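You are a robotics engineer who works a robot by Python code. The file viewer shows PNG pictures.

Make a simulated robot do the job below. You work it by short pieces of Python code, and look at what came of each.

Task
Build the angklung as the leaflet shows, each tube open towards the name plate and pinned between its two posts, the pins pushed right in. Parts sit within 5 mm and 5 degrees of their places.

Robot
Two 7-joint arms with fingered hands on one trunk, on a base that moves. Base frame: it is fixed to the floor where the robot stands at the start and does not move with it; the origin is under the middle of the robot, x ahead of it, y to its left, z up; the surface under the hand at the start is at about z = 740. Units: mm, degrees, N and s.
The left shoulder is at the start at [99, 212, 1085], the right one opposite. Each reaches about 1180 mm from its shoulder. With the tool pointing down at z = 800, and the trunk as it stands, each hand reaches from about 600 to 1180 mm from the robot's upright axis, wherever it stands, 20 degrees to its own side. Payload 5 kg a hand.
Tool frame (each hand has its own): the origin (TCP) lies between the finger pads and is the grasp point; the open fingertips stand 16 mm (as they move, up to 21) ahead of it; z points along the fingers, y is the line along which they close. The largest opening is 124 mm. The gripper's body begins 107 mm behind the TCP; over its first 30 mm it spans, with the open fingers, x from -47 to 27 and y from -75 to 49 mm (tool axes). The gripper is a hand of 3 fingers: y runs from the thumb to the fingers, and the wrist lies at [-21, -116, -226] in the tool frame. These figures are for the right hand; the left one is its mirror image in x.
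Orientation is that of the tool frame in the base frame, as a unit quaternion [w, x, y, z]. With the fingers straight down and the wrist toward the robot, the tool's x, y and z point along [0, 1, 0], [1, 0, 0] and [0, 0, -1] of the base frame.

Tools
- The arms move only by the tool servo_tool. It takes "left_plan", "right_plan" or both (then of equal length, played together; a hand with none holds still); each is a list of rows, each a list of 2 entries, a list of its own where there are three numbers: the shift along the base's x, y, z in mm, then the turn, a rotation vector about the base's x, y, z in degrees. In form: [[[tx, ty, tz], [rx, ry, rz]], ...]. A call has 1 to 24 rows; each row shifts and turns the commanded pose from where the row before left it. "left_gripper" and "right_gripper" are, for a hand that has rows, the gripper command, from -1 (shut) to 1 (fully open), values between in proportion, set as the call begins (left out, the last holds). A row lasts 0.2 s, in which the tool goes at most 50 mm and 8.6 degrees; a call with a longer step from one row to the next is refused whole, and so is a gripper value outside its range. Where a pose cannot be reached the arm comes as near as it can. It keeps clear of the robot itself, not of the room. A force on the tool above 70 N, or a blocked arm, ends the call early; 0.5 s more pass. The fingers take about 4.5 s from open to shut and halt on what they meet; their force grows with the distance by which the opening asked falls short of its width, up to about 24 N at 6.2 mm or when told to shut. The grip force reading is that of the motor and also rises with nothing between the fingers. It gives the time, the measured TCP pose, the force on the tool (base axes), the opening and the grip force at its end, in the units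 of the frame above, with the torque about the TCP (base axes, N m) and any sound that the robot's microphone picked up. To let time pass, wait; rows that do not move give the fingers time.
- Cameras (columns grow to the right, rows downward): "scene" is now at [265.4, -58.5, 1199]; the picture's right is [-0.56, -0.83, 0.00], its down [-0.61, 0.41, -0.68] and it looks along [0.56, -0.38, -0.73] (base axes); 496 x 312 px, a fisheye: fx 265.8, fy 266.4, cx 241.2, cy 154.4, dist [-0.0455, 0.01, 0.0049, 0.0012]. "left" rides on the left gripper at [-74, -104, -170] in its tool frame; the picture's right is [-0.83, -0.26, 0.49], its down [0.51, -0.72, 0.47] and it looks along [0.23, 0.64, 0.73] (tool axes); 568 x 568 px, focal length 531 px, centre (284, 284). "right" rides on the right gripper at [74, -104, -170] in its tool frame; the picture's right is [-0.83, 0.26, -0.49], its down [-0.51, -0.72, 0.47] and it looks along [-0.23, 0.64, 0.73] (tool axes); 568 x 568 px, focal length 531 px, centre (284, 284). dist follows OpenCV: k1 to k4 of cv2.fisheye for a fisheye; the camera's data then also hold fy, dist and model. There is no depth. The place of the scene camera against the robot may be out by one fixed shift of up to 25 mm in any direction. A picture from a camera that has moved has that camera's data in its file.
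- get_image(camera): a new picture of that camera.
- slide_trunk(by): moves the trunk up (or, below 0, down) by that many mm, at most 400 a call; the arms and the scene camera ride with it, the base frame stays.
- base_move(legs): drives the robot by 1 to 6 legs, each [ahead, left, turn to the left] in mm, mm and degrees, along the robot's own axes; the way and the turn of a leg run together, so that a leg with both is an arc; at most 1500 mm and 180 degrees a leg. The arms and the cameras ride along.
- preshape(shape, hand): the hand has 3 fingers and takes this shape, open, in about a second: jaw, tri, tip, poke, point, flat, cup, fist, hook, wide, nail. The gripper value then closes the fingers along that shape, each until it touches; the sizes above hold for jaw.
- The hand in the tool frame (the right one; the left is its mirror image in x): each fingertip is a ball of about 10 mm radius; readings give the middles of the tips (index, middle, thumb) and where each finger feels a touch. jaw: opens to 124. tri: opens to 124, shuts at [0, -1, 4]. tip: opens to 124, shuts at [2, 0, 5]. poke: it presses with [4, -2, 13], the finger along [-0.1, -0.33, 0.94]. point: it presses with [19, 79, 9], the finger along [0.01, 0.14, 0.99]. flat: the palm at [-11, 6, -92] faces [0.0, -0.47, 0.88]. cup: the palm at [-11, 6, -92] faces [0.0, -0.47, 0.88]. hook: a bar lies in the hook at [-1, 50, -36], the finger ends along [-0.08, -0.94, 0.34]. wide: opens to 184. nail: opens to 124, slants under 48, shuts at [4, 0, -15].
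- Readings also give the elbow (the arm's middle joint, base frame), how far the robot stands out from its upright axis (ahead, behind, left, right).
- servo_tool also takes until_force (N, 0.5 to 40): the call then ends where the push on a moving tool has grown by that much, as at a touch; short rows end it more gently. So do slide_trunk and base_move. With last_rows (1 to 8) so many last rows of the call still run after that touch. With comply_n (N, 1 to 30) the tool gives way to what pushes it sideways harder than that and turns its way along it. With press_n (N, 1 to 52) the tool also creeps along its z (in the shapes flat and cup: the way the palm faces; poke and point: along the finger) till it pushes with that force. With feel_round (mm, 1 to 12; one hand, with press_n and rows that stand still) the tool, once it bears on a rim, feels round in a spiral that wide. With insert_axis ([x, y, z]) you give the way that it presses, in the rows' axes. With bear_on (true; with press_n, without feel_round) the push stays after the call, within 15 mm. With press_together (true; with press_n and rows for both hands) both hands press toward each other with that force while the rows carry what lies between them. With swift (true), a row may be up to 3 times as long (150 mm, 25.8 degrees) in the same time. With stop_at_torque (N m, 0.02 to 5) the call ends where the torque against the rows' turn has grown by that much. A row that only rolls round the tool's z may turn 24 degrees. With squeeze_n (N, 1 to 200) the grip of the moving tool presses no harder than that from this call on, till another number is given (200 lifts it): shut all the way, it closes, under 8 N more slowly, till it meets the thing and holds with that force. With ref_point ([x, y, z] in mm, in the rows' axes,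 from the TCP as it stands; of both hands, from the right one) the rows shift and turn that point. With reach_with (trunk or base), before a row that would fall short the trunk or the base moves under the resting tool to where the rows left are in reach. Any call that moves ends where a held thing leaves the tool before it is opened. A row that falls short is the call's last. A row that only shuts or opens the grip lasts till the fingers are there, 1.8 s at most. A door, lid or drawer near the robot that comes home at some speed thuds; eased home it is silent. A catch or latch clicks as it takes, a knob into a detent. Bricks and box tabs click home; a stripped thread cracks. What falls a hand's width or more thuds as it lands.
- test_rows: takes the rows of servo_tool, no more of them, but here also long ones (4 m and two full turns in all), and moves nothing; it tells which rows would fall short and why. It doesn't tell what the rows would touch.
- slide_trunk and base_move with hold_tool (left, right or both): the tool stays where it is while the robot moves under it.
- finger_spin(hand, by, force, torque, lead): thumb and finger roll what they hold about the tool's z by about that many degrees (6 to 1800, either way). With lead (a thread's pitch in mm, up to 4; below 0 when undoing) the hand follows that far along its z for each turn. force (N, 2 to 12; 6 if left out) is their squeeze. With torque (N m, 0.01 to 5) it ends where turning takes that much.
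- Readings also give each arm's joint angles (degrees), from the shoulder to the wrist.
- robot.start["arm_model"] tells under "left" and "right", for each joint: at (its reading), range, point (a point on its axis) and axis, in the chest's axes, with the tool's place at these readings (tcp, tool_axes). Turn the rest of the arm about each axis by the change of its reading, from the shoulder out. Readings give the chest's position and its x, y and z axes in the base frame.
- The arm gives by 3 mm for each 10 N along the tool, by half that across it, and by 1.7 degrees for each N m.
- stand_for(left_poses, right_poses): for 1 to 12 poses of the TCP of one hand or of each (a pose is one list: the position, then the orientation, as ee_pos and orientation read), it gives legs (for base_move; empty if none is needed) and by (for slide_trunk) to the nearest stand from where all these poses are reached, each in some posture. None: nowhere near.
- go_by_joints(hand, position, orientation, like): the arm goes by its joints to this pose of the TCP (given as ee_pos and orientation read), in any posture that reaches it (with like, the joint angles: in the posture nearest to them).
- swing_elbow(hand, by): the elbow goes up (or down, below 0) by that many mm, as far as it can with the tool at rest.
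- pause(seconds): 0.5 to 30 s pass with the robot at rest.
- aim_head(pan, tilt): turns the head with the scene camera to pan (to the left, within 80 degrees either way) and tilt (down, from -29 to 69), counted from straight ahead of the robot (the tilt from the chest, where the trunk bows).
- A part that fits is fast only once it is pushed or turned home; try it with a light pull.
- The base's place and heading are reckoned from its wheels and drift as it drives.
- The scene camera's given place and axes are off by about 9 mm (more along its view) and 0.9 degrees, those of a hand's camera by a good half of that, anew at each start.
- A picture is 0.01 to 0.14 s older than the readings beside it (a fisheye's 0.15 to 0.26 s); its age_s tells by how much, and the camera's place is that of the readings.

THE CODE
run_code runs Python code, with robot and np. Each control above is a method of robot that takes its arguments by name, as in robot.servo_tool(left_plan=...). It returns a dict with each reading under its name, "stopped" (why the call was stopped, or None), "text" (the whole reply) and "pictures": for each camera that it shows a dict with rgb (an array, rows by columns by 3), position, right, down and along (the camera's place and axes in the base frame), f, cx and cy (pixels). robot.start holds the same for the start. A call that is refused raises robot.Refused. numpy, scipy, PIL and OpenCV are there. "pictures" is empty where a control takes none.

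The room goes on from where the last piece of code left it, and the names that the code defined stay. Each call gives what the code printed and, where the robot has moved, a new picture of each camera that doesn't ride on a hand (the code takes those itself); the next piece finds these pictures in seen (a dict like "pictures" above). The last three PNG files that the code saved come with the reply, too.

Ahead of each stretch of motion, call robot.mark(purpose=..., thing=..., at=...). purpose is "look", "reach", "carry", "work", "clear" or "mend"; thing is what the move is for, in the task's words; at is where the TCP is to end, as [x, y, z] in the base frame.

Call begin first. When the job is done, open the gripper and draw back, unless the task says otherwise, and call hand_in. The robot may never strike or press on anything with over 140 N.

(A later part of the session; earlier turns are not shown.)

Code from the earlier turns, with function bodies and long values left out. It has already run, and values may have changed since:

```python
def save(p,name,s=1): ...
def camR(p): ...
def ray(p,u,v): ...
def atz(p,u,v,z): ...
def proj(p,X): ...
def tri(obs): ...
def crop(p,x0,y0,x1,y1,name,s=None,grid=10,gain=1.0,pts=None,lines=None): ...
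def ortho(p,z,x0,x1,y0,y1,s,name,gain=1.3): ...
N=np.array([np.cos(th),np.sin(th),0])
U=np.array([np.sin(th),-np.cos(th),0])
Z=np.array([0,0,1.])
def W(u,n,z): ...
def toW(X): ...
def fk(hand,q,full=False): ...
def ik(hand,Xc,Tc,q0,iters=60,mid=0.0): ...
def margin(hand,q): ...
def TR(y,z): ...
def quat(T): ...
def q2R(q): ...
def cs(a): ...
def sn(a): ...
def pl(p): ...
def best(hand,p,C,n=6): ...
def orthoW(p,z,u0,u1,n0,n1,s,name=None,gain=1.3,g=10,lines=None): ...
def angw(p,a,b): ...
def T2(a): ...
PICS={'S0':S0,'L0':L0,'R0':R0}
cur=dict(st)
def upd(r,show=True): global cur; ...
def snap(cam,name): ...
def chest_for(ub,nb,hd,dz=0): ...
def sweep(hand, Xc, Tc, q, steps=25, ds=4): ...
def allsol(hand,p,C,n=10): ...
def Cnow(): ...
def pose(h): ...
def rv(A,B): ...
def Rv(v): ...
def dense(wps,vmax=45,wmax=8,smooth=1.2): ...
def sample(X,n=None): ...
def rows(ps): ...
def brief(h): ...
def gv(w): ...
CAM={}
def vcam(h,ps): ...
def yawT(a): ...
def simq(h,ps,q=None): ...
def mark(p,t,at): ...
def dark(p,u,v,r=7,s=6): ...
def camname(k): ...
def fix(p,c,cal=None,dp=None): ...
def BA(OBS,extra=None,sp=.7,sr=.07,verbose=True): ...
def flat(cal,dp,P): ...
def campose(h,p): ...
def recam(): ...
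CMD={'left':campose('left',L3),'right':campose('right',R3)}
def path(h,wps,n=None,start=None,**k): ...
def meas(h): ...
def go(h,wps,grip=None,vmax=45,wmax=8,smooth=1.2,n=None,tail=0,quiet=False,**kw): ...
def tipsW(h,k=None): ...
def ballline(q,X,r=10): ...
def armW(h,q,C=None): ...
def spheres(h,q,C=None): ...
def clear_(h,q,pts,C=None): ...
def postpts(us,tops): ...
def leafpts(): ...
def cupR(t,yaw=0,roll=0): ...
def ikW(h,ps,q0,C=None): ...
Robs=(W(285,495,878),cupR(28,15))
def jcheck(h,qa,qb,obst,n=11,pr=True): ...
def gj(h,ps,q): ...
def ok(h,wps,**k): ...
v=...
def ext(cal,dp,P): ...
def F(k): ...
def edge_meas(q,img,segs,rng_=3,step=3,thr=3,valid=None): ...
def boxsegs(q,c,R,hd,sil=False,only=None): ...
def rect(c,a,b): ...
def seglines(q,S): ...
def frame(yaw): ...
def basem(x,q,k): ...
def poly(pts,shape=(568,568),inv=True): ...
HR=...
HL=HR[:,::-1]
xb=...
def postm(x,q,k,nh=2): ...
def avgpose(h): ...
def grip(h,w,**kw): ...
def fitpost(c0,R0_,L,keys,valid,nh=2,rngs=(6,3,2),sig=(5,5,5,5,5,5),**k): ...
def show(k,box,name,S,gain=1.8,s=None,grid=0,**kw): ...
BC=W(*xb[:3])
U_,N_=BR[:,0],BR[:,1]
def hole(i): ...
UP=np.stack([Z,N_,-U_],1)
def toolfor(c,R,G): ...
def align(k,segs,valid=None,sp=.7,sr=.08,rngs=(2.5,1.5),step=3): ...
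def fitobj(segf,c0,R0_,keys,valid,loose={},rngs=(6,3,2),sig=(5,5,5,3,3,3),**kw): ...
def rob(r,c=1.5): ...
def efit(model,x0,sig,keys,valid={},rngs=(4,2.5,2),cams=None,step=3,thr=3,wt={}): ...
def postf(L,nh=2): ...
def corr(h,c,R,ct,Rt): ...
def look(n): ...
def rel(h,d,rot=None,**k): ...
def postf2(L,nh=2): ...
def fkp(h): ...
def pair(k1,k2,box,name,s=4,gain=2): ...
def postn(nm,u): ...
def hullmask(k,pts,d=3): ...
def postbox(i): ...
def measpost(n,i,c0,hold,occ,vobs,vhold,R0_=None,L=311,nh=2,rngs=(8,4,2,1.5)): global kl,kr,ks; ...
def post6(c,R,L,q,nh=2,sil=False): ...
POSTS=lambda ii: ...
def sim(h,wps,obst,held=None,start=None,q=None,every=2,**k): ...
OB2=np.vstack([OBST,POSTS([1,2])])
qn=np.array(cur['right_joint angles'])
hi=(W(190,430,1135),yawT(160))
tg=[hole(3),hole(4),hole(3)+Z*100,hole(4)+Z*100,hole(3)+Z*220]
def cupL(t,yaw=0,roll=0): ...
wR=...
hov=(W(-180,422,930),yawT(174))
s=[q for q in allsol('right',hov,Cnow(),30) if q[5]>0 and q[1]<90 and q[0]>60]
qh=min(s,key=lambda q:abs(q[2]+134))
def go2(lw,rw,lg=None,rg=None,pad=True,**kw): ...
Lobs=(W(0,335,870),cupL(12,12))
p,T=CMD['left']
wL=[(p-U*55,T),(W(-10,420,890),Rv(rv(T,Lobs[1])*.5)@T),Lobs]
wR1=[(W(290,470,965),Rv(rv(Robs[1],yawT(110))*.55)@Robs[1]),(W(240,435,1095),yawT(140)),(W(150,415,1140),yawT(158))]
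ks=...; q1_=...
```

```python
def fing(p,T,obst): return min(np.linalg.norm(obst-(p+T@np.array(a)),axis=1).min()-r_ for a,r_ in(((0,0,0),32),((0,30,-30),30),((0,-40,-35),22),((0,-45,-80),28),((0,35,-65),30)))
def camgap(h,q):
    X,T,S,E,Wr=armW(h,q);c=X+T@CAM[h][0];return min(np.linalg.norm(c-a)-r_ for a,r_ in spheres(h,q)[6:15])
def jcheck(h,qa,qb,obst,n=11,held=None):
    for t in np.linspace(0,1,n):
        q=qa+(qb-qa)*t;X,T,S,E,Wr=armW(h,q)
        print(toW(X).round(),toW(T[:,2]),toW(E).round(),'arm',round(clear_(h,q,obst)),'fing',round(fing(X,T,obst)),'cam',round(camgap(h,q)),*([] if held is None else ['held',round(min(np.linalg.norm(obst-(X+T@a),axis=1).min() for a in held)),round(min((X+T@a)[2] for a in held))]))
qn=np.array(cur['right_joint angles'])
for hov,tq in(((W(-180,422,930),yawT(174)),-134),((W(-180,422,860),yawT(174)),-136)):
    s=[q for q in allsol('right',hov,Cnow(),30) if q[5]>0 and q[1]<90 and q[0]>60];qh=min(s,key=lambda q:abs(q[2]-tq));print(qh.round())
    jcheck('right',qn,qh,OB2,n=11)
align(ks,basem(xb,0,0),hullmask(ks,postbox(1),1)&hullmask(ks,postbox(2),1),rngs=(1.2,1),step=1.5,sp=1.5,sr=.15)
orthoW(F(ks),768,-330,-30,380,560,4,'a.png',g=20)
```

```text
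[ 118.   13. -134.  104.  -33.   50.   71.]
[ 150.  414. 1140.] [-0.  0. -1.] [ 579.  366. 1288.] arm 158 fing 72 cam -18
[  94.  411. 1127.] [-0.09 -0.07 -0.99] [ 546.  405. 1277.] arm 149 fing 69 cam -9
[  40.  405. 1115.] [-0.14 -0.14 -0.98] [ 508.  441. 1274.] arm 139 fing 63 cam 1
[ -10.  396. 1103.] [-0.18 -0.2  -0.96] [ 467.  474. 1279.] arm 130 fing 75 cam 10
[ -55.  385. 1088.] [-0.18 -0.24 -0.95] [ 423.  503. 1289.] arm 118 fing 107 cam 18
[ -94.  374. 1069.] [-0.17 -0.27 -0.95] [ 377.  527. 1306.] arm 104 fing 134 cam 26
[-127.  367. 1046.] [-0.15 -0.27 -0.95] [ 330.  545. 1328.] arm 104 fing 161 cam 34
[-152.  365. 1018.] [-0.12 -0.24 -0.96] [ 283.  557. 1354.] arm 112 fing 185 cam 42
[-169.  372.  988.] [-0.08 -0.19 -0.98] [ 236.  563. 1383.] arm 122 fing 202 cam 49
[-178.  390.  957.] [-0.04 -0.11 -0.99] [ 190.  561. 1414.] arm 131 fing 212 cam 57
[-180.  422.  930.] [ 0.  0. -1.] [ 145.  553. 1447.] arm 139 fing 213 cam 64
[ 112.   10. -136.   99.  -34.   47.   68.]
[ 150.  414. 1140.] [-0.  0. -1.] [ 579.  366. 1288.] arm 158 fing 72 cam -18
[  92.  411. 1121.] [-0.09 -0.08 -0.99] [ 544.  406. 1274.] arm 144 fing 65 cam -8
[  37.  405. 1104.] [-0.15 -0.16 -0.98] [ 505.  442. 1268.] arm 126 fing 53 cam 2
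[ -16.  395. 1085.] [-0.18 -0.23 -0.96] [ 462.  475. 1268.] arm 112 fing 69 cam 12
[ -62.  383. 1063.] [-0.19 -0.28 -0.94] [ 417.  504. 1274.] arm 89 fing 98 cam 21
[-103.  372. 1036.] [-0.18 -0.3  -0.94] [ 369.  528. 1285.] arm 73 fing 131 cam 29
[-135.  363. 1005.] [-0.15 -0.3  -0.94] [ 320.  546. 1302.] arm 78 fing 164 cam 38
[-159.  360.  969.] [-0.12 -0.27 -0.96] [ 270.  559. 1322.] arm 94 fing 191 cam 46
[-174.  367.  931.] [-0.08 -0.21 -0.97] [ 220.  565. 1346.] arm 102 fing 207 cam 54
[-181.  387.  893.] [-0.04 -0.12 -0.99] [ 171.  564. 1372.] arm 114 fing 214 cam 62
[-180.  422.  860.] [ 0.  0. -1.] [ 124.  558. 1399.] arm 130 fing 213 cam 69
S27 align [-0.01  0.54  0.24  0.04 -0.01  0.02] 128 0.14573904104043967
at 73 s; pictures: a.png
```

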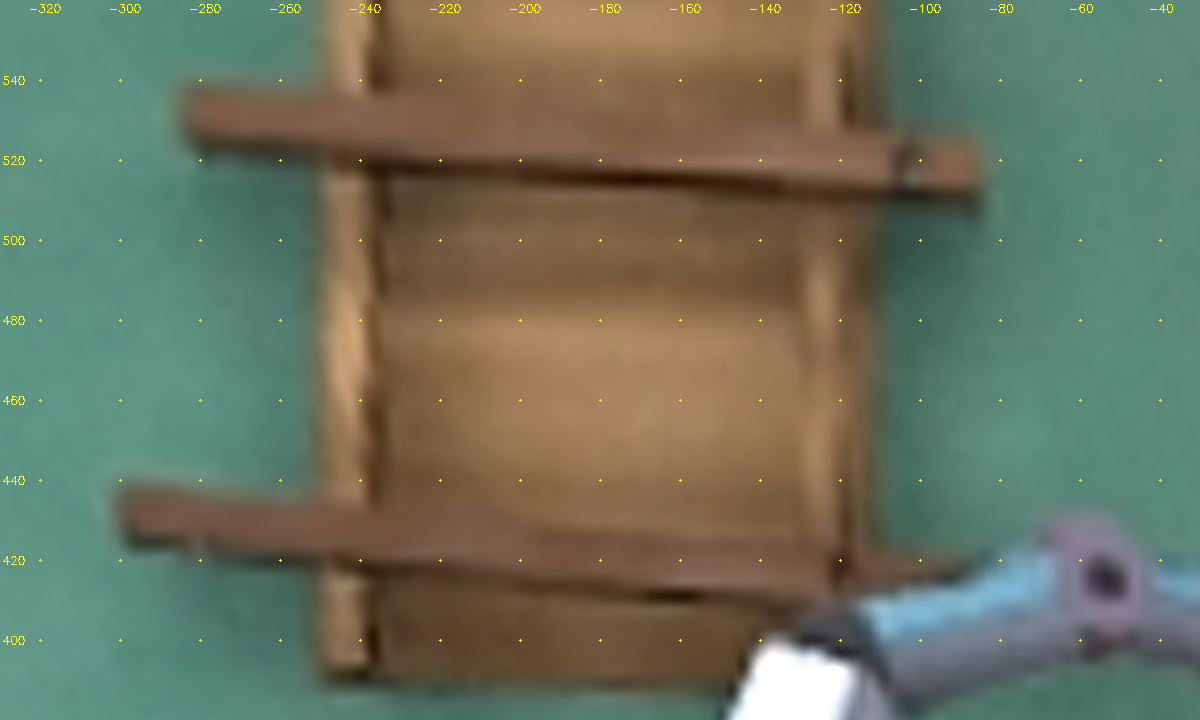

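```python
hov=(W(-182,421,890),yawT(175))
s=[q for q in allsol('right',hov,Cnow(),30) if q[5]>0 and q[1]<90 and q[0]>60];qh=min(s,key=lambda q:abs(q[2]+136));print(qh.round())
r=gj('right',hov,qh)
kl,kr,ks=look(28)
sim('right',[(W(-182,421,767),yawT(175))],OB2,every=1)
def fitlying(k,L,nh,u,n,yaw,valid):
    m=lambda x,q,kk:post6(W(x[0],x[1],762.9)-frame(x[2])[:,0]*L/2,frame(x[2]),L,q,nh)
    x,sd=efit(m,[u,n,yaw],[3,3,2],[k],{k:valid},rngs=(7,4,2,1.5),thr=1.5);print(x);return W(x[0],x[1],762.9)-frame(x[2])[:,0]*L,frame(x[2]),x
cD,RD,xD=fitlying(kr,256,2,-45.5,410,-5,HR)
show(kr,(0,250,400,568),'a.png',postf(256)(cD,RD,F(kr),'R'))
```

```text
[ 116.    9. -137.  101.  -30.   47.   66.]
right W [-182.29  420.96  890.6 ] F [0.2 0.1 0.5] M [-0.    0.01  0.01] w 30.9 gf 0.0 stop None
   q [115.6, 9.7, -136.8, 100.7, -31.4, 47.8, 66.4] elbow [ 122.  553. 1427.] tips [[7.6, 24.3, 4.8], [-15.3, 23.6, 5.0], [-0.3, -25.8, 2.6]] chest [8.5, 0.5, 1355.9]
   by cam [-179.26  419.66  889.37] err [ 2.74 -1.34 -0.63] [-0.11 -0.14  0.16]
0 [-182.  421.  890.] [ 116.   10. -137.  101.  -31.   48.   67.] e 0 el [ 120.  553. 1428.] arm 140 fing 216 held 999 
1 [-182.  421.  871.] [ 114.    9. -137.  100.  -32.   47.   66.] e 0 el [ 116.  554. 1414.] arm 139 fing 216 held 999 
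2 [-182.  421.  828.] [ 110.    8. -139.   97.  -33.   46.   65.] e 0 el [ 106.  556. 1381.] arm 119 fing 212 held 999 
3 [-182.  421.  786.] [ 106.    7. -140.   93.  -34.   45.   63.] e 0 el [  97.  555. 1346.] arm 97 fing 193 held 999 
4 [-182.  421.  767.] [ 104.    6. -140.   91.  -34.   45.   62.] e 0 el [  93.  553. 1330.] arm 88 fing 187 held 999 
{'R28': (363, 0.14)}
[-44.56 408.95  -5.45]
at 78 s; pictures: scene, a.png
```

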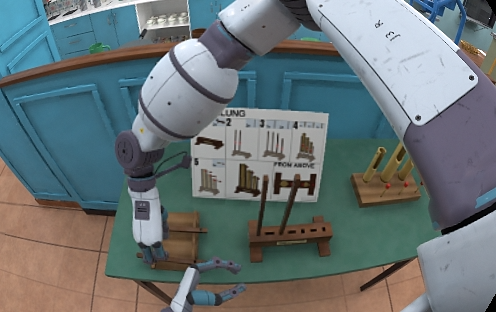

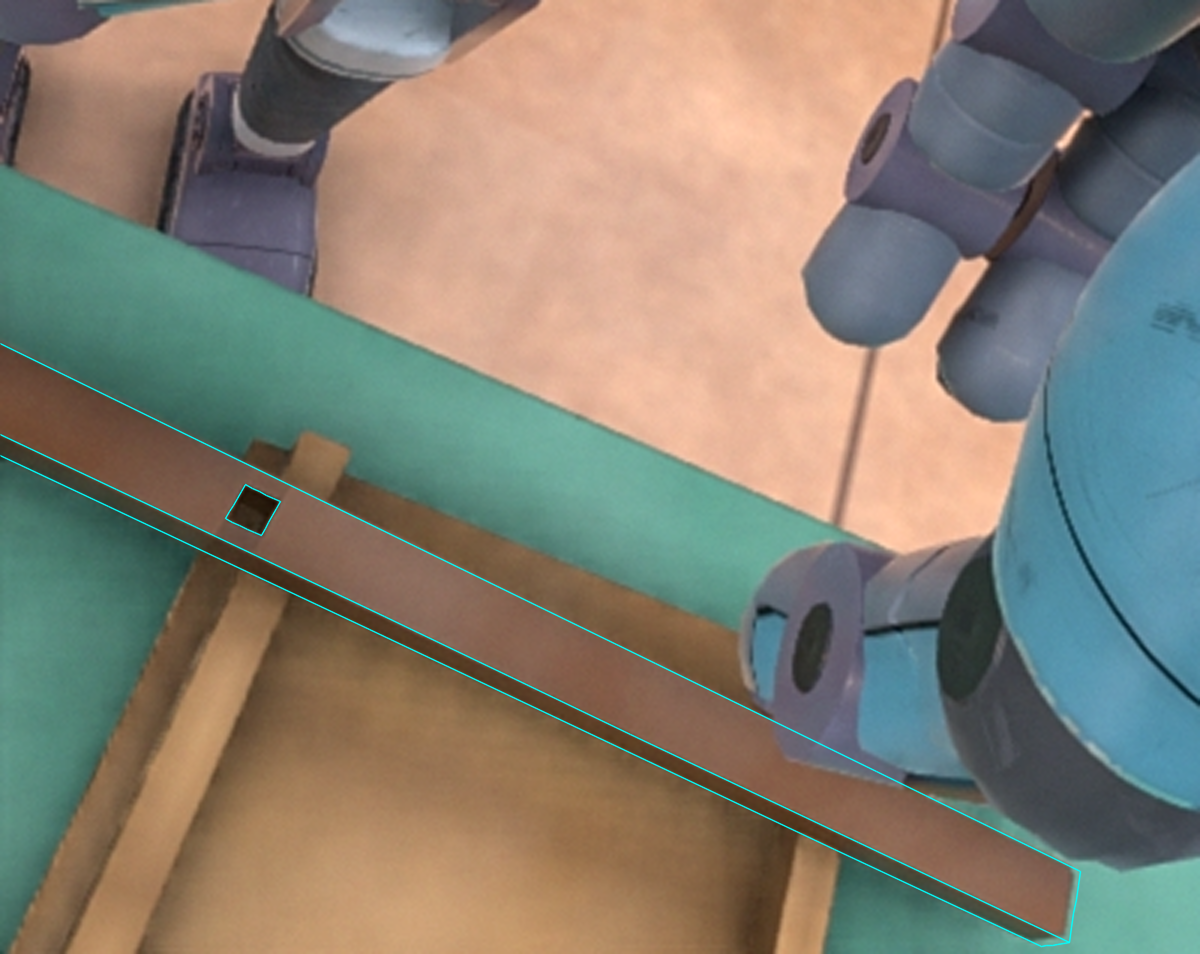

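```python
g=cD+RD[:,0]*125;Td=yawT(180+xD[2])
w=[(g+Z*30,Td),(g+Z*4.6,Td)]
if ok('right',w):
    r=go('right',w,grip=gv(23),vmax=25,smooth=2.5,tail=2)
    a=avgpose('right')[0];print(toW(a),toW(g))
    if not r['stopped'] and abs(a[2]-767)<1.6: r=grip('right',0)
kl,kr,ks=look(29)
show(kr,(0,150,420,568),'a.png',postf(256)(cD,RD,F(kr),'R'))
```

```text
right W [-175.81  420.84  768.2 ] F [-0.5  0.8 -0.2] M [ 0.03 -0.01  0.01] w 22.7 gf 0.1 stop None
   q [98.5, 13.0, -130.3, 91.8, -48.7, 50.2, 71.8] elbow [ 142.  558. 1286.] tips [[7.6, 21.0, 5.1], [-16.4, 20.9, 5.1], [0.2, -22.5, 2.6]] chest [9.2, -0.2, 1356.4]
   > left_mean force: [0.44, -0.28, 0.15]
   > right_mean force: [0.53, 0.19, 0.04]
   > right joints allow a turn about the tool's z of: [60.0, -220.0]
   by cam [-175.15  418.98  769.37] err [-0.17 -2.42  1.87] [-0.1  -0.14  0.18]
[-175.48  419.91  768.78] [-174.97  421.4   762.9 ]
at 80 s; pictures: scene, a.png
```

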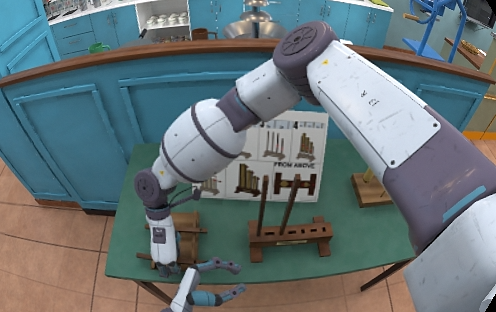

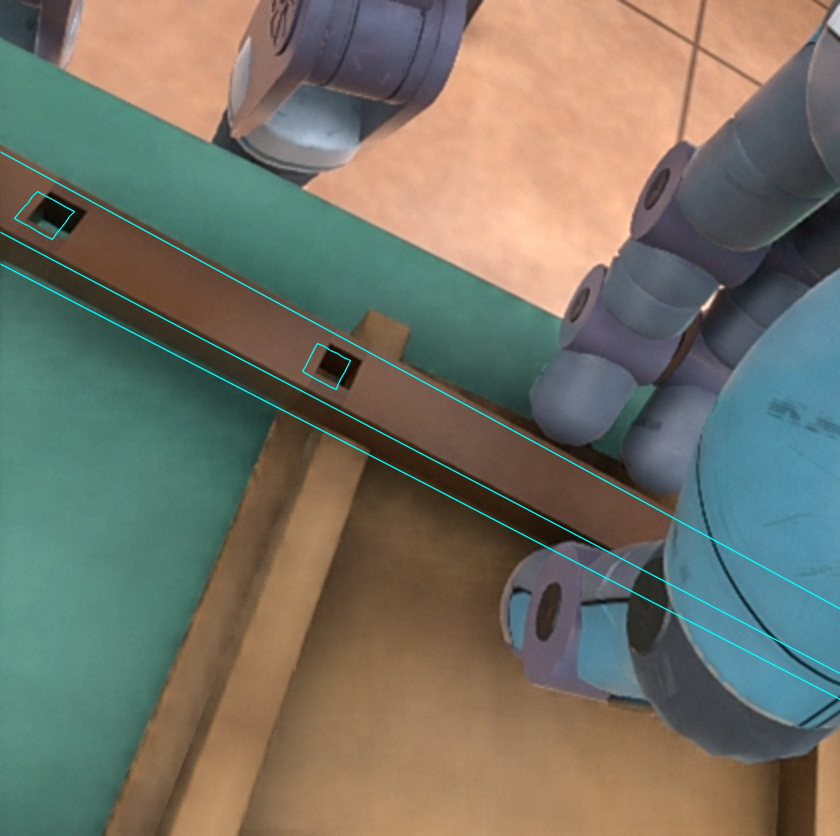

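```python
r=rel('right',-Z*1.3,grip=gv(17),smooth=0,tail=1);a=avgpose('right')[0];print(toW(a),toW(fkp('right')[0]))
if not r['stopped'] and abs(a[2]-767)<1.6: r=grip('right',0)
kl,kr,ks=look(30)
HRc=poly([(568,130),(470,115),(405,140),(318,210),(255,345),(240,420),(255,465),(350,510),(568,500)])
show(kr,(0,150,420,568),'a.png',postf(256)(cD,RD,F(kr),'R'),grid=20)
```

```text
right W [-176.2   420.73  767.1 ] F [-0.1  0.1  0.7] M [0.   0.03 0.  ] w 16.7 gf 0.0 stop None
   q [98.4, 12.9, -130.3, 91.7, -48.8, 50.2, 71.8] elbow [ 143.  556. 1286.] tips [[7.6, 16.0, 5.0], [-16.2, 16.8, 4.9], [0.1, -17.1, 2.5]] chest [9.1, -0.1, 1356.3]
   > right_touch: [-, -, [0.3, -6.8, 3.2]]
   > right joints allow a turn about the tool's z of: [60.0, -220.0]
   by cam [-174.08  419.25  765.69] err [ 0.9  -2.15 -0.51] [-0.11 -0.2   0.21]
[-175.14  419.99  766.4 ] [-176.46  420.06  767.04]
right W [-176.1   420.76  767.1 ] F [ 0.4  0.2 -0.7] M [0.01 0.04 0.01] w 9.4 gf 24.2 stop None
   q [98.4, 12.9, -130.3, 91.7, -48.8, 50.2, 71.8] elbow [ 143.  556. 1286.] tips [[8.5, 13.4, 3.9], [-14.8, 13.6, 4.5], [0.2, -15.1, 3.7]] chest [9.1, -0.1, 1356.3]
   > left_mean force: [0.03, 0.02, -0.15]
   > right_mean force: [0.04, 0.02, 0.39]
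   > right_touch: [[8.3, 7.3, 4.6], [-15.5, 6.3, 5.3], [-0.3, -7.1, 2.5]]
   > right joints allow a turn about the tool's z of: [60.0, -220.0]
at 82 s; pictures: scene, a.png
```

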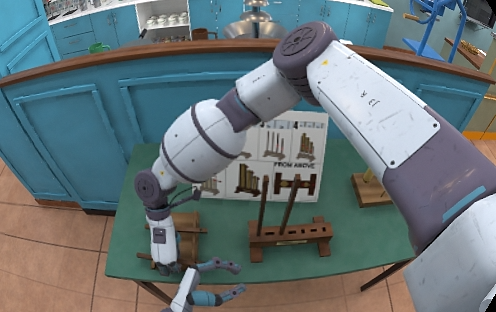

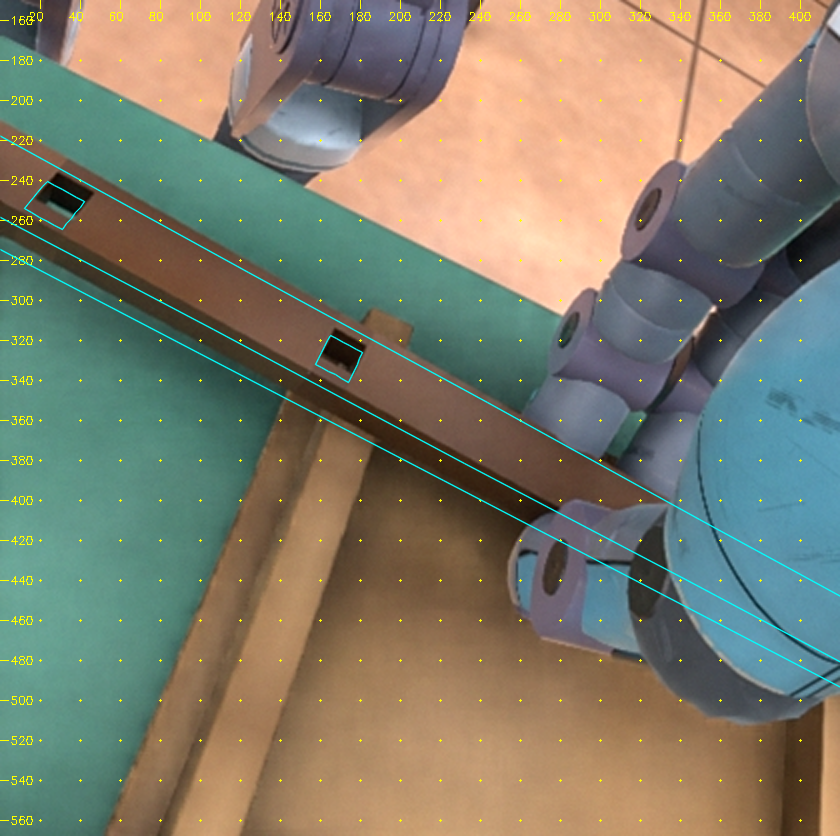

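```python
cb,Rb_=fitobj(postf2(256),cD-N*1-U*.6,RD,[kr],{kr:HRc},{},rngs=(8,4,2,1.5),thr=1.5);print(toW(cb),toW(rv(frame(0),Rb_)))
p,T=campose('right',PICS[kr]);G=(T.T@(cb-p),T.T@Rb_);print(G)
UP2=np.stack([Z,-N_,U_],1)
def sim(h,wps,obst,held=None,start=None,q=None,every=2,**k):
    ps=path(h,wps,start=start,**k);S=simq(h,ps,q)
    for j,((p,T),(q,e,el)) in enumerate(zip(ps,S)):
        if j%every==0 or j==len(ps)-1: print(j,toW(p).round(),q.round(),'e',round(e),'el',el.round(),'arm',round(clear_(h,q,obst)),'fing',round(fing(p,T,obst)),'cam',round(camgap(h,q)),*([] if held is None else ['held',round(min(np.linalg.norm(obst-(p+T@a),axis=1).min() for a in held)),round(min((p+T@a)[2] for a in held))]))
    return S[-1][0]
def handpts(h):
    p,T=pose(h);m=1 if h=='right' else -1
    return np.array([p+T@(np.array(a)*[m,1,1]) for a in((20,35,0),(25,55,-40),(30,55,-80),(30,30,-120),(30,-20,-160),(15,-40,0),(90,-104,-170),(30,-80,-226))])
OB3=np.vstack([OB2,handpts('left')])
held=[G[0]+G[1][:,0]*t for t in np.linspace(0,256,12)]
tgt=toolfor(hole(3)+Z*8,UP2,G);p0,T0=CMD['right'];print(toW(tgt[0]))
Tm=yawT(105)
wD=[(p0+W(0,8,45),T0),(W(-185,455,950),T0),(W(-120,440,1115),yawT(170)),(W(60,430,1135),yawT(145)),(W(220,430,1130),Tm),(W(300,455,1060),Rv(rv(Tm,tgt[1])*.45)@Tm),(tgt[0]+W(55,-5,40),Rv(rv(Tm,tgt[1])*.93)@Tm),(tgt[0]+W(4,0,12),tgt[1]),tgt]
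sim('right',wD,OB3,held);print(ok('right',wD))
```

```text
{'R30': (352, 0.11)}
loose [] sd [0.42 0.18 0.81 0.22 0.13 0.13]
[-299.47  435.2   764.29] [ 0.58  0.19 -6.46]
(array([-126.28,   -4.29,    0.94]), array([[ 1.  ,  0.02,  0.01],
       [ 0.02, -1.  ,  0.01],
       [ 0.01, -0.01, -1.  ]]))
[199.61 487.08 928.72]
0 [-175.  421.  766.] [  98.   13. -130.   92.  -49.   50.   72.] e 0 el [ 145.  558. 1286.] arm 55 fing 86 cam 64 held 133 763
2 [-176.  432.  826.] [ 103.   15. -129.   96.  -47.   52.   73.] e 0 el [ 159.  564. 1328.] arm 57 fing 56 cam 60 held 83 823
4 [-182.  448.  912.] [ 110.   17. -126.   99.  -44.   57.   75.] e 0 el [ 175.  564. 1384.] arm 102 fing 71 cam 53 held 50 909
6 [-167.  451.  995.] [ 117.   21. -123.  104.  -41.   60.   78.] e 0 el [ 210.  557. 1439.] arm 158 fing 106 cam 47 held 102 992
8 [-136.  444. 1075.] [ 124.   27. -122.  111.  -37.   63.   82.] e 0 el [ 261.  541. 1490.] arm 187 fing 151 cam 41 held 98 1072
10 [ -76.  438. 1120.] [ 130.   36. -123.  118.  -36.   62.   86.] e 0 el [ 342.  512. 1517.] arm 191 fing 127 cam 39 held 101 1117
12 [  11.  433. 1130.] [ 137.   50. -129.  126.  -39.   60.   93.] e 0 el [ 451.  458. 1514.] arm 154 fing 67 cam 39 held 95 1127
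14 [  87.  430. 1134.] [ 145.   64. -136.  131.  -44.   61.  101.] e 0 el [ 547.  384. 1484.] arm 143 fing 59 cam 37 held 70 1131
16 [ 149.  430. 1132.] [ 154.   80. -143.  134.  -53.   64.  113.] e 0 el [ 620.  300. 1414.] arm 139 fing 56 cam 32 held 65 1129
18 [ 210.  430. 1130.] [ 160.   99. -142.  135.  -63.   76.  127.] e 0 el [ 655.  210. 1289.] arm 142 fing 83 cam 21 held 86 1127
20 [ 238.  436. 1114.] [ 159.  108. -140.  130.  -61.   78.  130.] e 0 el [ 653.  164. 1229.] arm 140 fing 94 cam 19 held 109 1098
22 [ 260.  442. 1095.] [ 157.  114. -141.  124.  -56.   78.  132.] e 0 el [ 646.  128. 1192.] arm 145 fing 100 cam 21 held 132 1059
24 [ 281.  449. 1077.] [ 155.  120. -141.  118.  -51.   78.  135.] e 0 el [ 637.   96. 1163.] arm 161 fing 115 cam 24 held 154 1019
26 [ 298.  456. 1057.] [ 154.  124. -143.  113.  -46.   75.  138.] e 0 el [ 625.   67. 1139.] arm 157 fing 133 cam 29 held 169 980
28 [ 287.  463. 1035.] [ 154.  128. -146.  111.  -43.   69.  143.] e 0 el [ 611.   43. 1114.] arm 149 fing 126 cam 41 held 155 939
30 [ 276.  469. 1012.] [ 160.  140. -147.  110.  -48.   69.  155.] e 5 el [ 553.    8. 1041.] arm 169 fing 114 cam 53 held 138 901
32 [265. 476. 989.] [ 160.  147. -147.  110.  -50.   63.  163.] e 17 el [ 515.  -22. 1010.] arm 171 fing 102 cam 66 held 123 868
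34 [244. 483. 963.] [ 156.  147. -147.  112.  -46.   50.  167.] e 72 el [ 521.  -43. 1023.] arm 156 fing 80 cam 79 held 105 837
36 [200. 487. 929.] [ 156.  147. -147.  115.  -46.   41.  167.] e 150 el [ 521.  -44. 1024.] arm 151 fing 36 cam 86 held 66 802
True
at 82 s; pictures: scene
```

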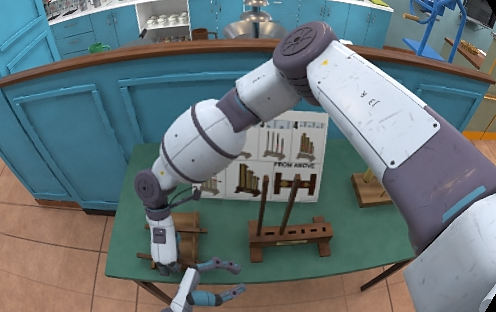

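```python
G=(G[0]+np.array([0,0,1.5]),G[1]);held=[G[0]+G[1][:,0]*t for t in np.linspace(0,256,12)]
tgt=toolfor(hole(3)+Z*8,UP2,G)
def jscore(h,qa,qb,obst,held,n=17):
    m=[1e9]*5;X0=armW(h,qa)[0];X1=armW(h,qb)[0];dev=0
    for t in np.linspace(0,1,n):
        q=qa+(qb-qa)*t;X,T,*_=armW(h,q);H=X+np.array(held)@T.T
        m=np.minimum(m,[clear_(h,q,obst),fing(X,T,obst),camgap(h,q),np.linalg.norm(obst[None]-H[:,None],axis=2).min(),H[:,2].min()])
        d=(X1-X0)/np.linalg.norm(X1-X0);dev=max(dev,np.linalg.norm((X-X0)-d*np.clip((X-X0)@d,0,np.linalg.norm(X1-X0))))
    return np.r_[m,dev].round()
wA=[(p0+W(0,10,45),T0),(W(-195,465,900),T0),(W(-150,460,1120),yawT(172))]
qa=sim('right',wA,OB3,held,every=3)
for nm,B in(('hover',(tgt[0]+W(70,0,60),tgt[1])),('mid',(W(290,470,1080),Rv(rv(Tm,tgt[1])*.4)@Tm)),('mid2',(W(280,480,1110),Rv(rv(Tm,tgt[1])*.15)@Tm)),('top',(W(270,470,1130),yawT(120)))):
    s=[q for q in allsol('right',B,Cnow(),30) if q[5]>5 and 40<q[0]<130 and q[1]<110]
    sc=sorted([(min(*(v:=jscore('right',qa,q,OB3,held))[[0,1,3]],v[2]+40),v.tolist(),q.round().tolist()) for q in s[::2]],reverse=True)
    print(nm,*sc[:3],sep='\n   ')
```

```text
0 [-175.  421.  766.] [  98.   13. -130.   92.  -49.   50.   72.] e 0 el [ 145.  558. 1286.] arm 55 fing 86 cam 64 held 135 762
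3 [-186.  450.  859.] [ 106.   15. -127.   95.  -45.   56.   73.] e 0 el [ 160.  564. 1348.] arm 81 fing 70 cam 56 held 68 855
6 [-179.  463.  980.] [ 115.   20. -123.  101.  -41.   61.   77.] e 0 el [ 197.  560. 1426.] arm 159 fing 110 cam 47 held 97 976
9 [-153.  460. 1103.] [ 125.   25. -119.  107.  -35.   67.   81.] e 0 el [ 248.  540. 1498.] arm 225 fing 186 cam 36 held 106 1099
10 [-150.  460. 1120.] [ 126.   26. -119.  107.  -35.   68.   81.] e 0 el [ 255.  536. 1507.] arm 237 fing 191 cam 34 held 110 1116
hover
   (np.float64(-18.0), [-5.0, -18.0, 34.0, 6.0, 862.0, 61.0], [56.0, 94.0, -106.0, 114.0, 59.0, 58.0, 87.0])
   (np.float64(-18.0), [-11.0, -18.0, 34.0, 7.0, 862.0, 69.0], [45.0, 94.0, -95.0, 114.0, 59.0, 59.0, 87.0])
   (np.float64(-22.0), [30.0, -22.0, 34.0, 4.0, 862.0, 31.0], [91.0, 96.0, -138.0, 114.0, 55.0, 55.0, 90.0])
mid
   (np.float64(38.0), [126.0, 38.0, 28.0, 58.0, 1012.0, 79.0], [125.0, 107.0, -126.0, 114.0, -31.0, 64.0, 121.0])
   (np.float64(20.0), [110.0, 20.0, 29.0, 42.0, 1012.0, 64.0], [113.0, 105.0, -118.0, 114.0, -27.0, 62.0, 117.0])
   (np.float64(4.0), [97.0, 4.0, 31.0, 28.0, 1012.0, 52.0], [101.0, 104.0, -108.0, 114.0, -24.0, 61.0, 114.0])
mid2
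   (np.float64(54.0), [138.0, 54.0, 21.0, 70.0, 1085.0, 73.0], [128.0, 101.0, -118.0, 120.0, -49.0, 72.0, 119.0])
   (np.float64(39.0), [127.0, 39.0, 23.0, 60.0, 1085.0, 62.0], [116.0, 100.0, -107.0, 120.0, -47.0, 70.0, 117.0])
   (np.float64(28.0), [118.0, 28.0, 25.0, 51.0, 1085.0, 52.0], [104.0, 100.0, -97.0, 120.0, -45.0, 68.0, 115.0])
top
   (np.float64(74.0), [162.0, 119.0, 34.0, 110.0, 1116.0, 753.0], [122.0, -21.0, 107.0, 125.0, 66.0, 106.0, -24.0])
   (np.float64(74.0), [162.0, 119.0, 34.0, 110.0, 1116.0, 722.0], [113.0, -23.0, 98.0, 125.0, 69.0, 114.0, -28.0])
   (np.float64(44.0), [139.0, 53.0, 4.0, 71.0, 1116.0, 60.0], [126.0, 95.0, -111.0, 125.0, -55.0, 82.0, 105.0])
at 82 s; pictures: none, as the robot has not moved
```

```python
Tm=yawT(110)
w1=[(p0+W(0,10,45),T0),(W(-195,465,900),T0),(W(-140,460,1120),yawT(172)),(W(60,450,1145),yawT(150)),(W(190,450,1145),yawT(125))]
w2=[(W(250,455,1125),Rv(rv(Tm,tgt[1])*.1)@Tm),(W(285,470,1060),Rv(rv(Tm,tgt[1])*.45)@Tm),(tgt[0]+W(50,-3,40),Rv(rv(Tm,tgt[1])*.93)@Tm),(tgt[0]+W(4,0,12),tgt[1]),tgt]
sim('right',w1,OB3,held,every=2)
g_=ok('right',w1+w2+[(tgt[0]-Z*48,tgt[1])]) and ok('right',w1);print(g_)
if g_:
    mark('carry','middle-length post',tgt[0]-Z*46)
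    r=go('right',w1,smooth=1.6)
    sim('right',w2,OB3,held,every=3);print(ok('right',w2),ok('right',w2+[(tgt[0]-Z*48,tgt[1])]))
    kl,kr,ks=look(31);p,T=campose('right',PICS[kr]);show(kr,(0,0,568,568),'a.png',postf(256)(p+T@G[0],T@G[1],F(kr),'R'))
```

```text
0 [-175.  421.  766.] [  98.   13. -130.   92.  -49.   50.   72.] e 0 el [ 145.  558. 1286.] arm 55 fing 86 cam 64 held 135 762
2 [-178.  436.  822.] [ 103.   15. -129.   95.  -47.   53.   73.] e 0 el [ 157.  563. 1325.] arm 61 fing 61 cam 60 held 89 818
4 [-192.  462.  899.] [ 109.   16. -125.   95.  -43.   58.   74.] e 0 el [ 165.  564. 1372.] arm 110 fing 87 cam 52 held 65 895
6 [-175.  463.  982.] [ 115.   20. -123.  101.  -41.   61.   77.] e 0 el [ 201.  560. 1428.] arm 159 fing 110 cam 47 held 99 977
8 [-154.  461. 1064.] [ 122.   24. -121.  106.  -37.   65.   79.] e 0 el [ 240.  547. 1478.] arm 196 fing 155 cam 40 held 101 1060
10 [-112.  459. 1123.] [ 128.   31. -121.  111.  -35.   67.   83.] e 0 el [ 298.  526. 1512.] arm 212 fing 156 cam 35 held 91 1119
12 [ -28.  454. 1134.] [ 133.   43. -125.  120.  -37.   65.   87.] e 0 el [ 399.  488. 1516.] arm 167 fing 87 cam 35 held 89 1130
14 [  56.  450. 1144.] [ 140.   57. -131.  125.  -40.   66.   92.] e 0 el [ 497.  428. 1501.] arm 148 fing 53 cam 32 held 81 1140
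16 [ 135.  450. 1145.] [ 148.   72. -137.  129.  -46.   68.  101.] e 0 el [ 587.  345. 1452.] arm 147 fing 54 cam 26 held 78 1141
18 [ 190.  450. 1145.] [ 154.   85. -139.  130.  -52.   74.  109.] e 0 el [ 634.  278. 1385.] arm 148 fing 72 cam 17 held 81 1141
True
right W [ 191.37  449.67 1146.5 ] F [ 0.5  0.5 -0.9] M [ 0.01 -0.01  0.02] w 9.3 gf 24.1 stop None
   q [136.4, 86.4, -121.1, 130.1, -52.7, 75.5, 109.8] elbow [ 637.  274. 1369.] tips [[8.5, 13.4, 3.9], [-15.4, 13.7, 5.0], [0.2, -15.1, 3.7]] chest [9.7, 0.4, 1354.9]
   > right_touch: [[9.2, 6.7, 4.2], [-14.9, 6.1, 4.8], [-0.1, -6.7, 2.7]]
   > right joints allow a turn about the tool's z of: [50.0, -140.0]
   by cam [ 191.09  449.4  1145.72] err [ 1.09 -0.6   0.72] [-0.22  0.24 -0.37]
0 [ 190.  450. 1145.] [ 136.   86. -121.  130.  -53.   76.  110.] e 0 el [ 634.  278. 1369.] arm 148 fing 72 cam 14 held 81 1141
3 [ 234.  454. 1130.] [ 136.   96. -122.  127.  -52.   75.  117.] e 0 el [ 658.  209. 1322.] arm 148 fing 93 cam 17 held 106 1118
6 [ 263.  460. 1101.] [ 133.  103. -126.  121.  -44.   71.  120.] e 0 el [ 666.  161. 1293.] arm 151 fing 102 cam 23 held 133 1064
9 [ 280.  468. 1068.] [ 132.  106. -133.  113.  -32.   66.  120.] e 0 el [ 667.  133. 1277.] arm 158 fing 114 cam 30 held 150 1000
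12 [ 276.  474. 1035.] [ 133.  109. -144.  110.  -18.   58.  120.] e 0 el [ 665.  114. 1260.] arm 132 fing 113 cam 41 held 141 939
15 [ 263.  479. 1001.] [ 117.  102. -147.  110.   16.   51.  103.] e 0 el [ 668.  152. 1304.] arm 159 fing 100 cam 49 held 121 885
18 [243. 484. 965.] [  99.   91. -147.  111.   53.   56.   84.] e 0 el [ 653.  228. 1319.] arm 168 fing 80 cam 46 held 103 839
20 [201. 487. 929.] [  90.   80. -147.  112.   71.   64.   74.] e 0 el [ 619.  305. 1296.] arm 133 fing 38 cam 42 held 66 802
True True
at 86 s; pictures: scene, a.png
```

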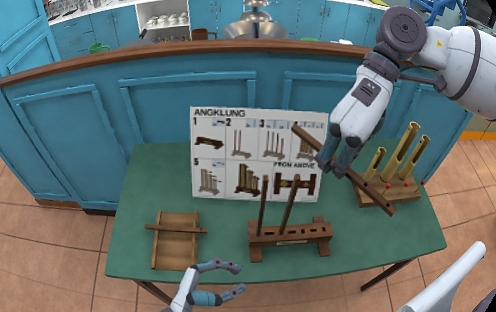

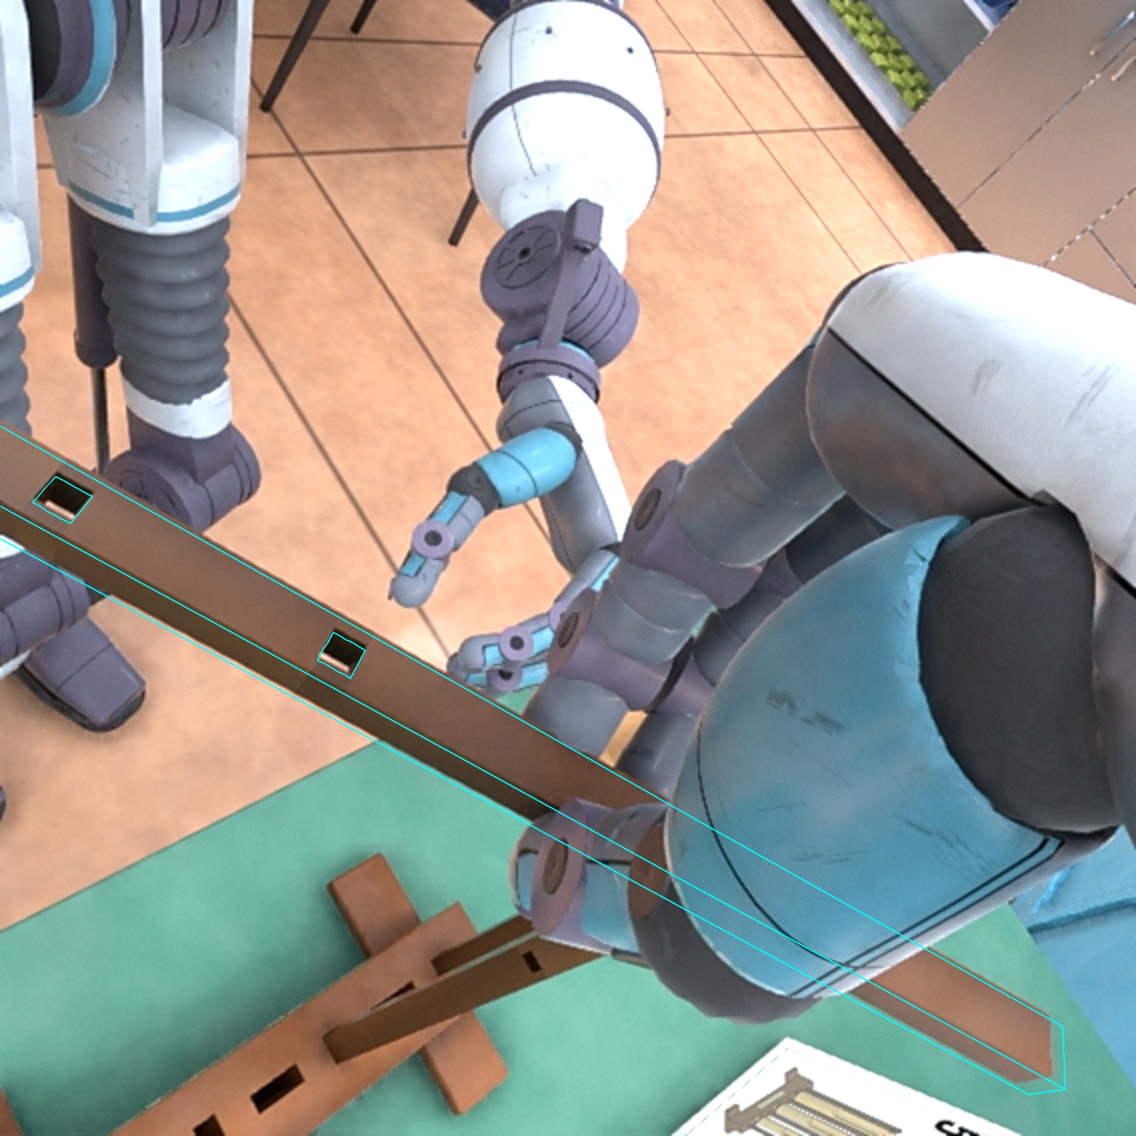

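```python
r=go('right',w2,smooth=1.6,tail=2)
def measpost(n,i,c0,hold,occ,vobs,vhold,R0_=None,L=311,nh=2,rngs=(8,4,2,1.5),end=False):
    global kl,kr,ks
    if n is not None: kl,kr,ks=look(n)
    kh,ko=(kl,kr) if hold=='left' else (kr,kl);Rt=UP if hold=='left' else UP2
    mo=vobs.copy();mh=vhold.copy();ms=np.ones((312,496),bool)
    for j in occ: mo&=hullmask(ko,postbox(j));ms&=hullmask(ks,postbox(j),1)
    own=[a+Z*(c0[2]-BC[2]) for a in postbox(i)]
    align(ko,basem(xb,0,0),mo&hullmask(ko,own));align(ks,basem(xb,0,0),ms&hullmask(ks,own,1),rngs=(1.2,1),step=1.5,sp=1.5,sr=.15)
    cb,Rb_=fitobj((postf if end else postf2)(L,nh),c0,Rt if R0_ is None else R0_,[kh,ko,ks],{kh:mh,ko:mo,ks:ms},{kh:(.9,.12),ks:(.5,.02)},rngs=rngs,thr=1.5)
    print('foot-hole',toW(cb-hole(i)),'tilt',toW(rv(Rt,Rb_)));return cb,Rb_
HRc=poly([(568,130),(470,115),(405,140),(318,210),(255,345),(240,420),(255,465),(350,515),(420,510),(500,450),(568,420)])
p,T=avgpose('right');print('by grasp',toW(p+T@G[0]-hole(3)))
cb,Rb_=measpost(32,3,p+T@G[0],'right',[1,2],HL,HRc,R0_=T@G[1],L=256,rngs=(5,3,2,1.5))
show(kl,(300,250,568,470),'a.png',postf(256)(cb,Rb_,F(kl),'L')+basem(xb,0,0),gain=2.2,s=4)
show(kr,(0,0,568,568),'b.png',postf(256)(cb,Rb_,F(kr),'R'))
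```

```text
right W [199.66 486.79 929.9 ] F [0.4 0.  0.1] M [-0.   -0.02  0.03] w 9.3 gf 24.5 stop None
   q [68.3, 82.7, -122.7, 111.9, 67.8, 59.4, 75.5] elbow [ 629.  276. 1286.] tips [[8.5, 13.4, 3.9], [-15.4, 13.7, 5.0], [0.2, -15.1, 3.7]] chest [8.0, 0.7, 1357.6]
   > left_mean force: [0.26, 0.09, 0.48]
   > right_mean force: [0.27, -0.31, -0.48]
   > right_touch: [[8.9, 6.9, 4.3], [-15.1, 6.3, 5.3], [0.7, -6.7, 3.2]]
   > right joints allow a turn about the tool's z of: [50.0, -280.0]
   by cam [200.91 486.93 930.53] err [-0.2  -0.11  1.82] [ 0.13 -0.01 -0.03]
by grasp [-0.68 -0.02  9.5 ]
L32 align [ 0.38 -0.09 -0.53  0.2   0.09  0.05] 139 0.08609123118311546
S32 align [-0.09 -0.09 -0.21 -0.01  0.03  0.01] 114 0.14828481972273672
{'R32': (378, 0.09), 'L32': (243, 0.11), 'S32': (38, 0.13)}
loose [-1.07  0.41  0.59  0.06 -0.02 -0.01  0.42  0.32  0.05  0.01 -0.01  0.01] sd [0.3  0.65 0.18 0.11 0.05 0.14]
foot-hole [-0.78  2.93  9.11] tilt [0.55 0.54 0.24]
at 91 s; pictures: scene, a.png, b.png
```

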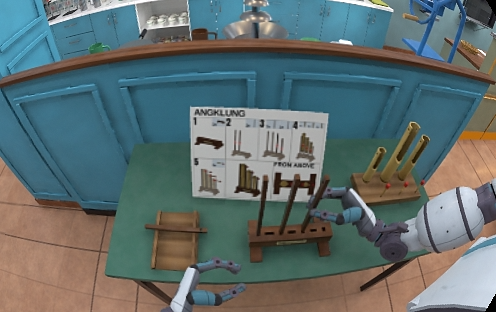

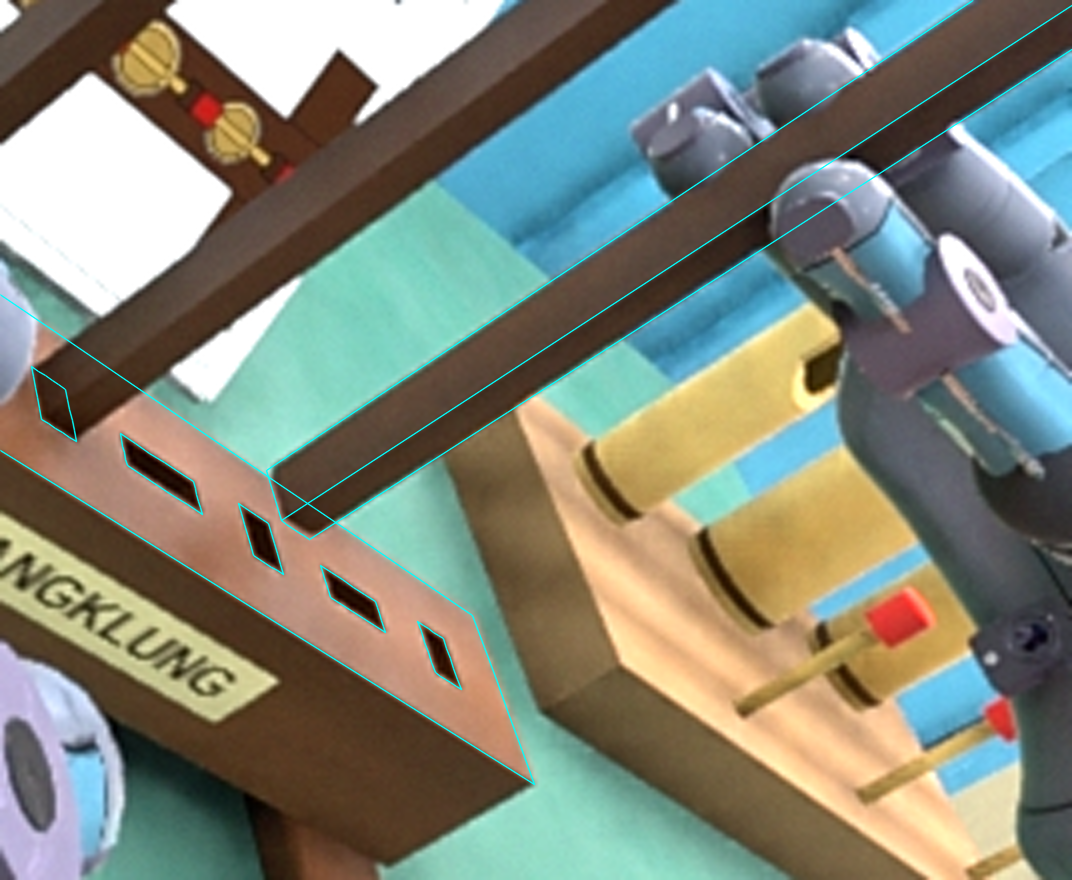

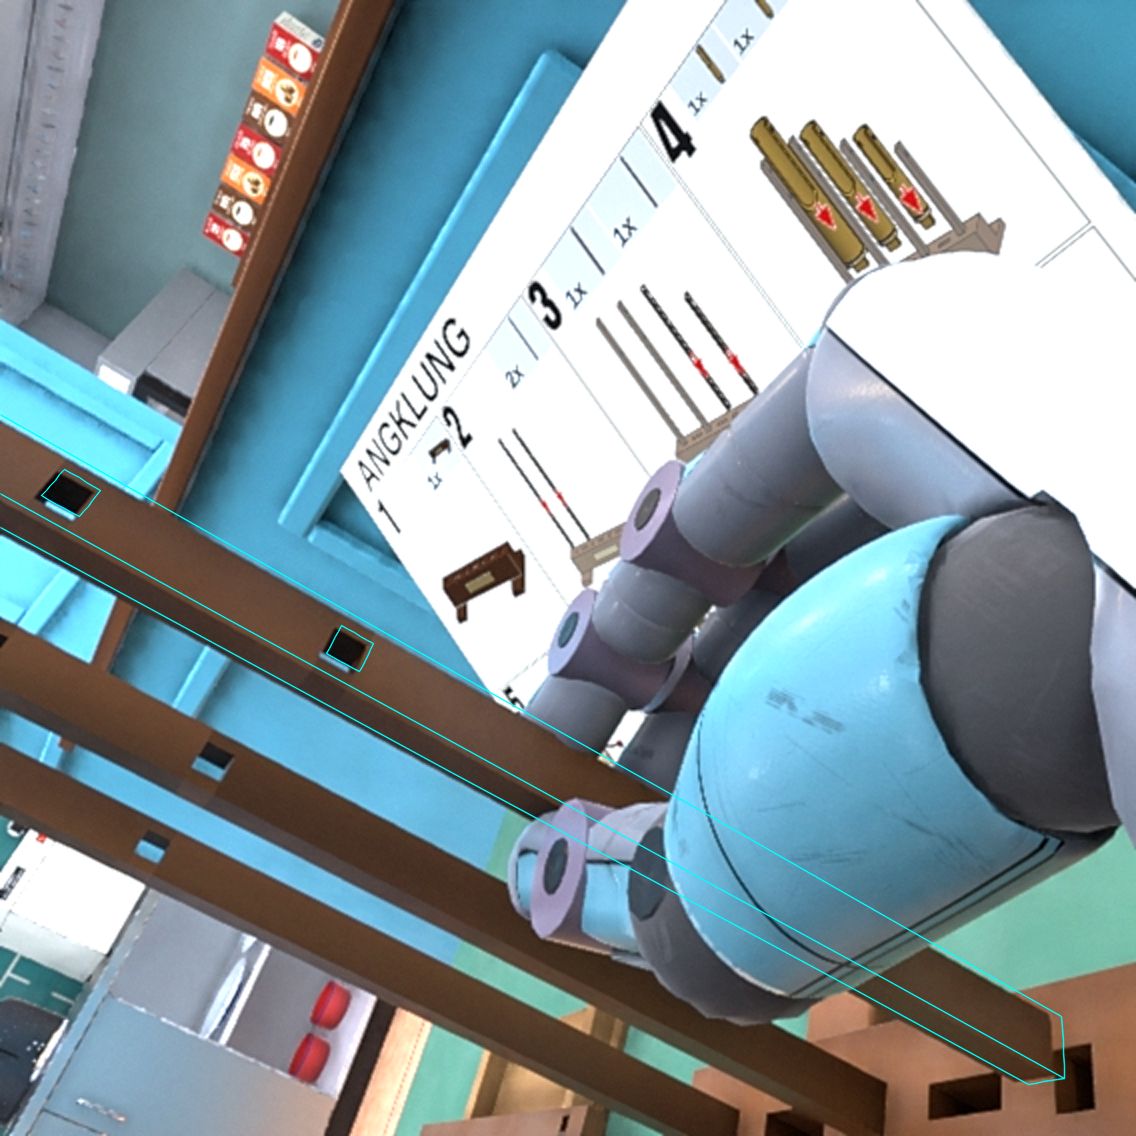

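```python
def measpost2(n,i,c0,R0_,occ,L,nh,rngs=(5,3,2,1.5),end=False):
    global kl,kr,ks
    if n is not None: kl,kr,ks=look(n)
    M={kl:HL.copy(),kr:HRc.copy(),ks:np.ones((312,496),bool)}
    own=[a+c0-hole(i) for a in postbox(i)]
    for k in M:
        ma=M[k]&hullmask(k,own,1 if k==ks else 5)
        for j in occ:
            mk=hullmask(k,postbox(j),1 if k==ks else 3);ma&=mk
            if k!=kr: M[k]&=mk
        if k==ks: align(k,basem(xb,0,0),ma,rngs=(1.2,1),step=1.5,sp=1.5,sr=.15)
        else: align(k,basem(xb,0,0),ma,rngs=(5,2.5,1.5),sp=.9,sr=.12)
    cb,Rb_=fitobj((postf if end else postf2)(L,nh),c0,R0_,[kr,kl,ks],M,{ks:(.5,.02)},rngs=rngs,thr=1.5)
    print('foot-hole',toW(cb-hole(i)),'tilt',toW(rv(UP2,Rb_)));return cb,Rb_
cb,Rb_=measpost2(None,3,cb,Rb_,[1,2],256,2,end=True)
show(kr,(400,440,568,568),'a.png',postf(256)(cb,Rb_,F(kr),'R')+basem(xb,0,0))
```

```text
L32 align [ 0.27 -0.41 -0.27  0.26  0.1   0.11] 151 0.09568348927922002
R32 align [ 0.23 -0.29 -0.23 -0.16 -0.    0.1 ] 96 0.18140453428384495
S32 align [-0.1  -0.09 -0.19 -0.01  0.03  0.01] 112 0.1504490258419507
{'R32': (384, 0.16), 'L32': (246, 0.13), 'S32': (40, 0.13)}
loose [ 0.29 -0.07  0.2  -0.   -0.01  0.  ] sd [0.03 0.04 0.04 0.02 0.02 0.11]
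foot-hole [-1.64  2.65  9.41] tilt [0.64 0.52 0.22]
at 91 s; pictures: a.png
```

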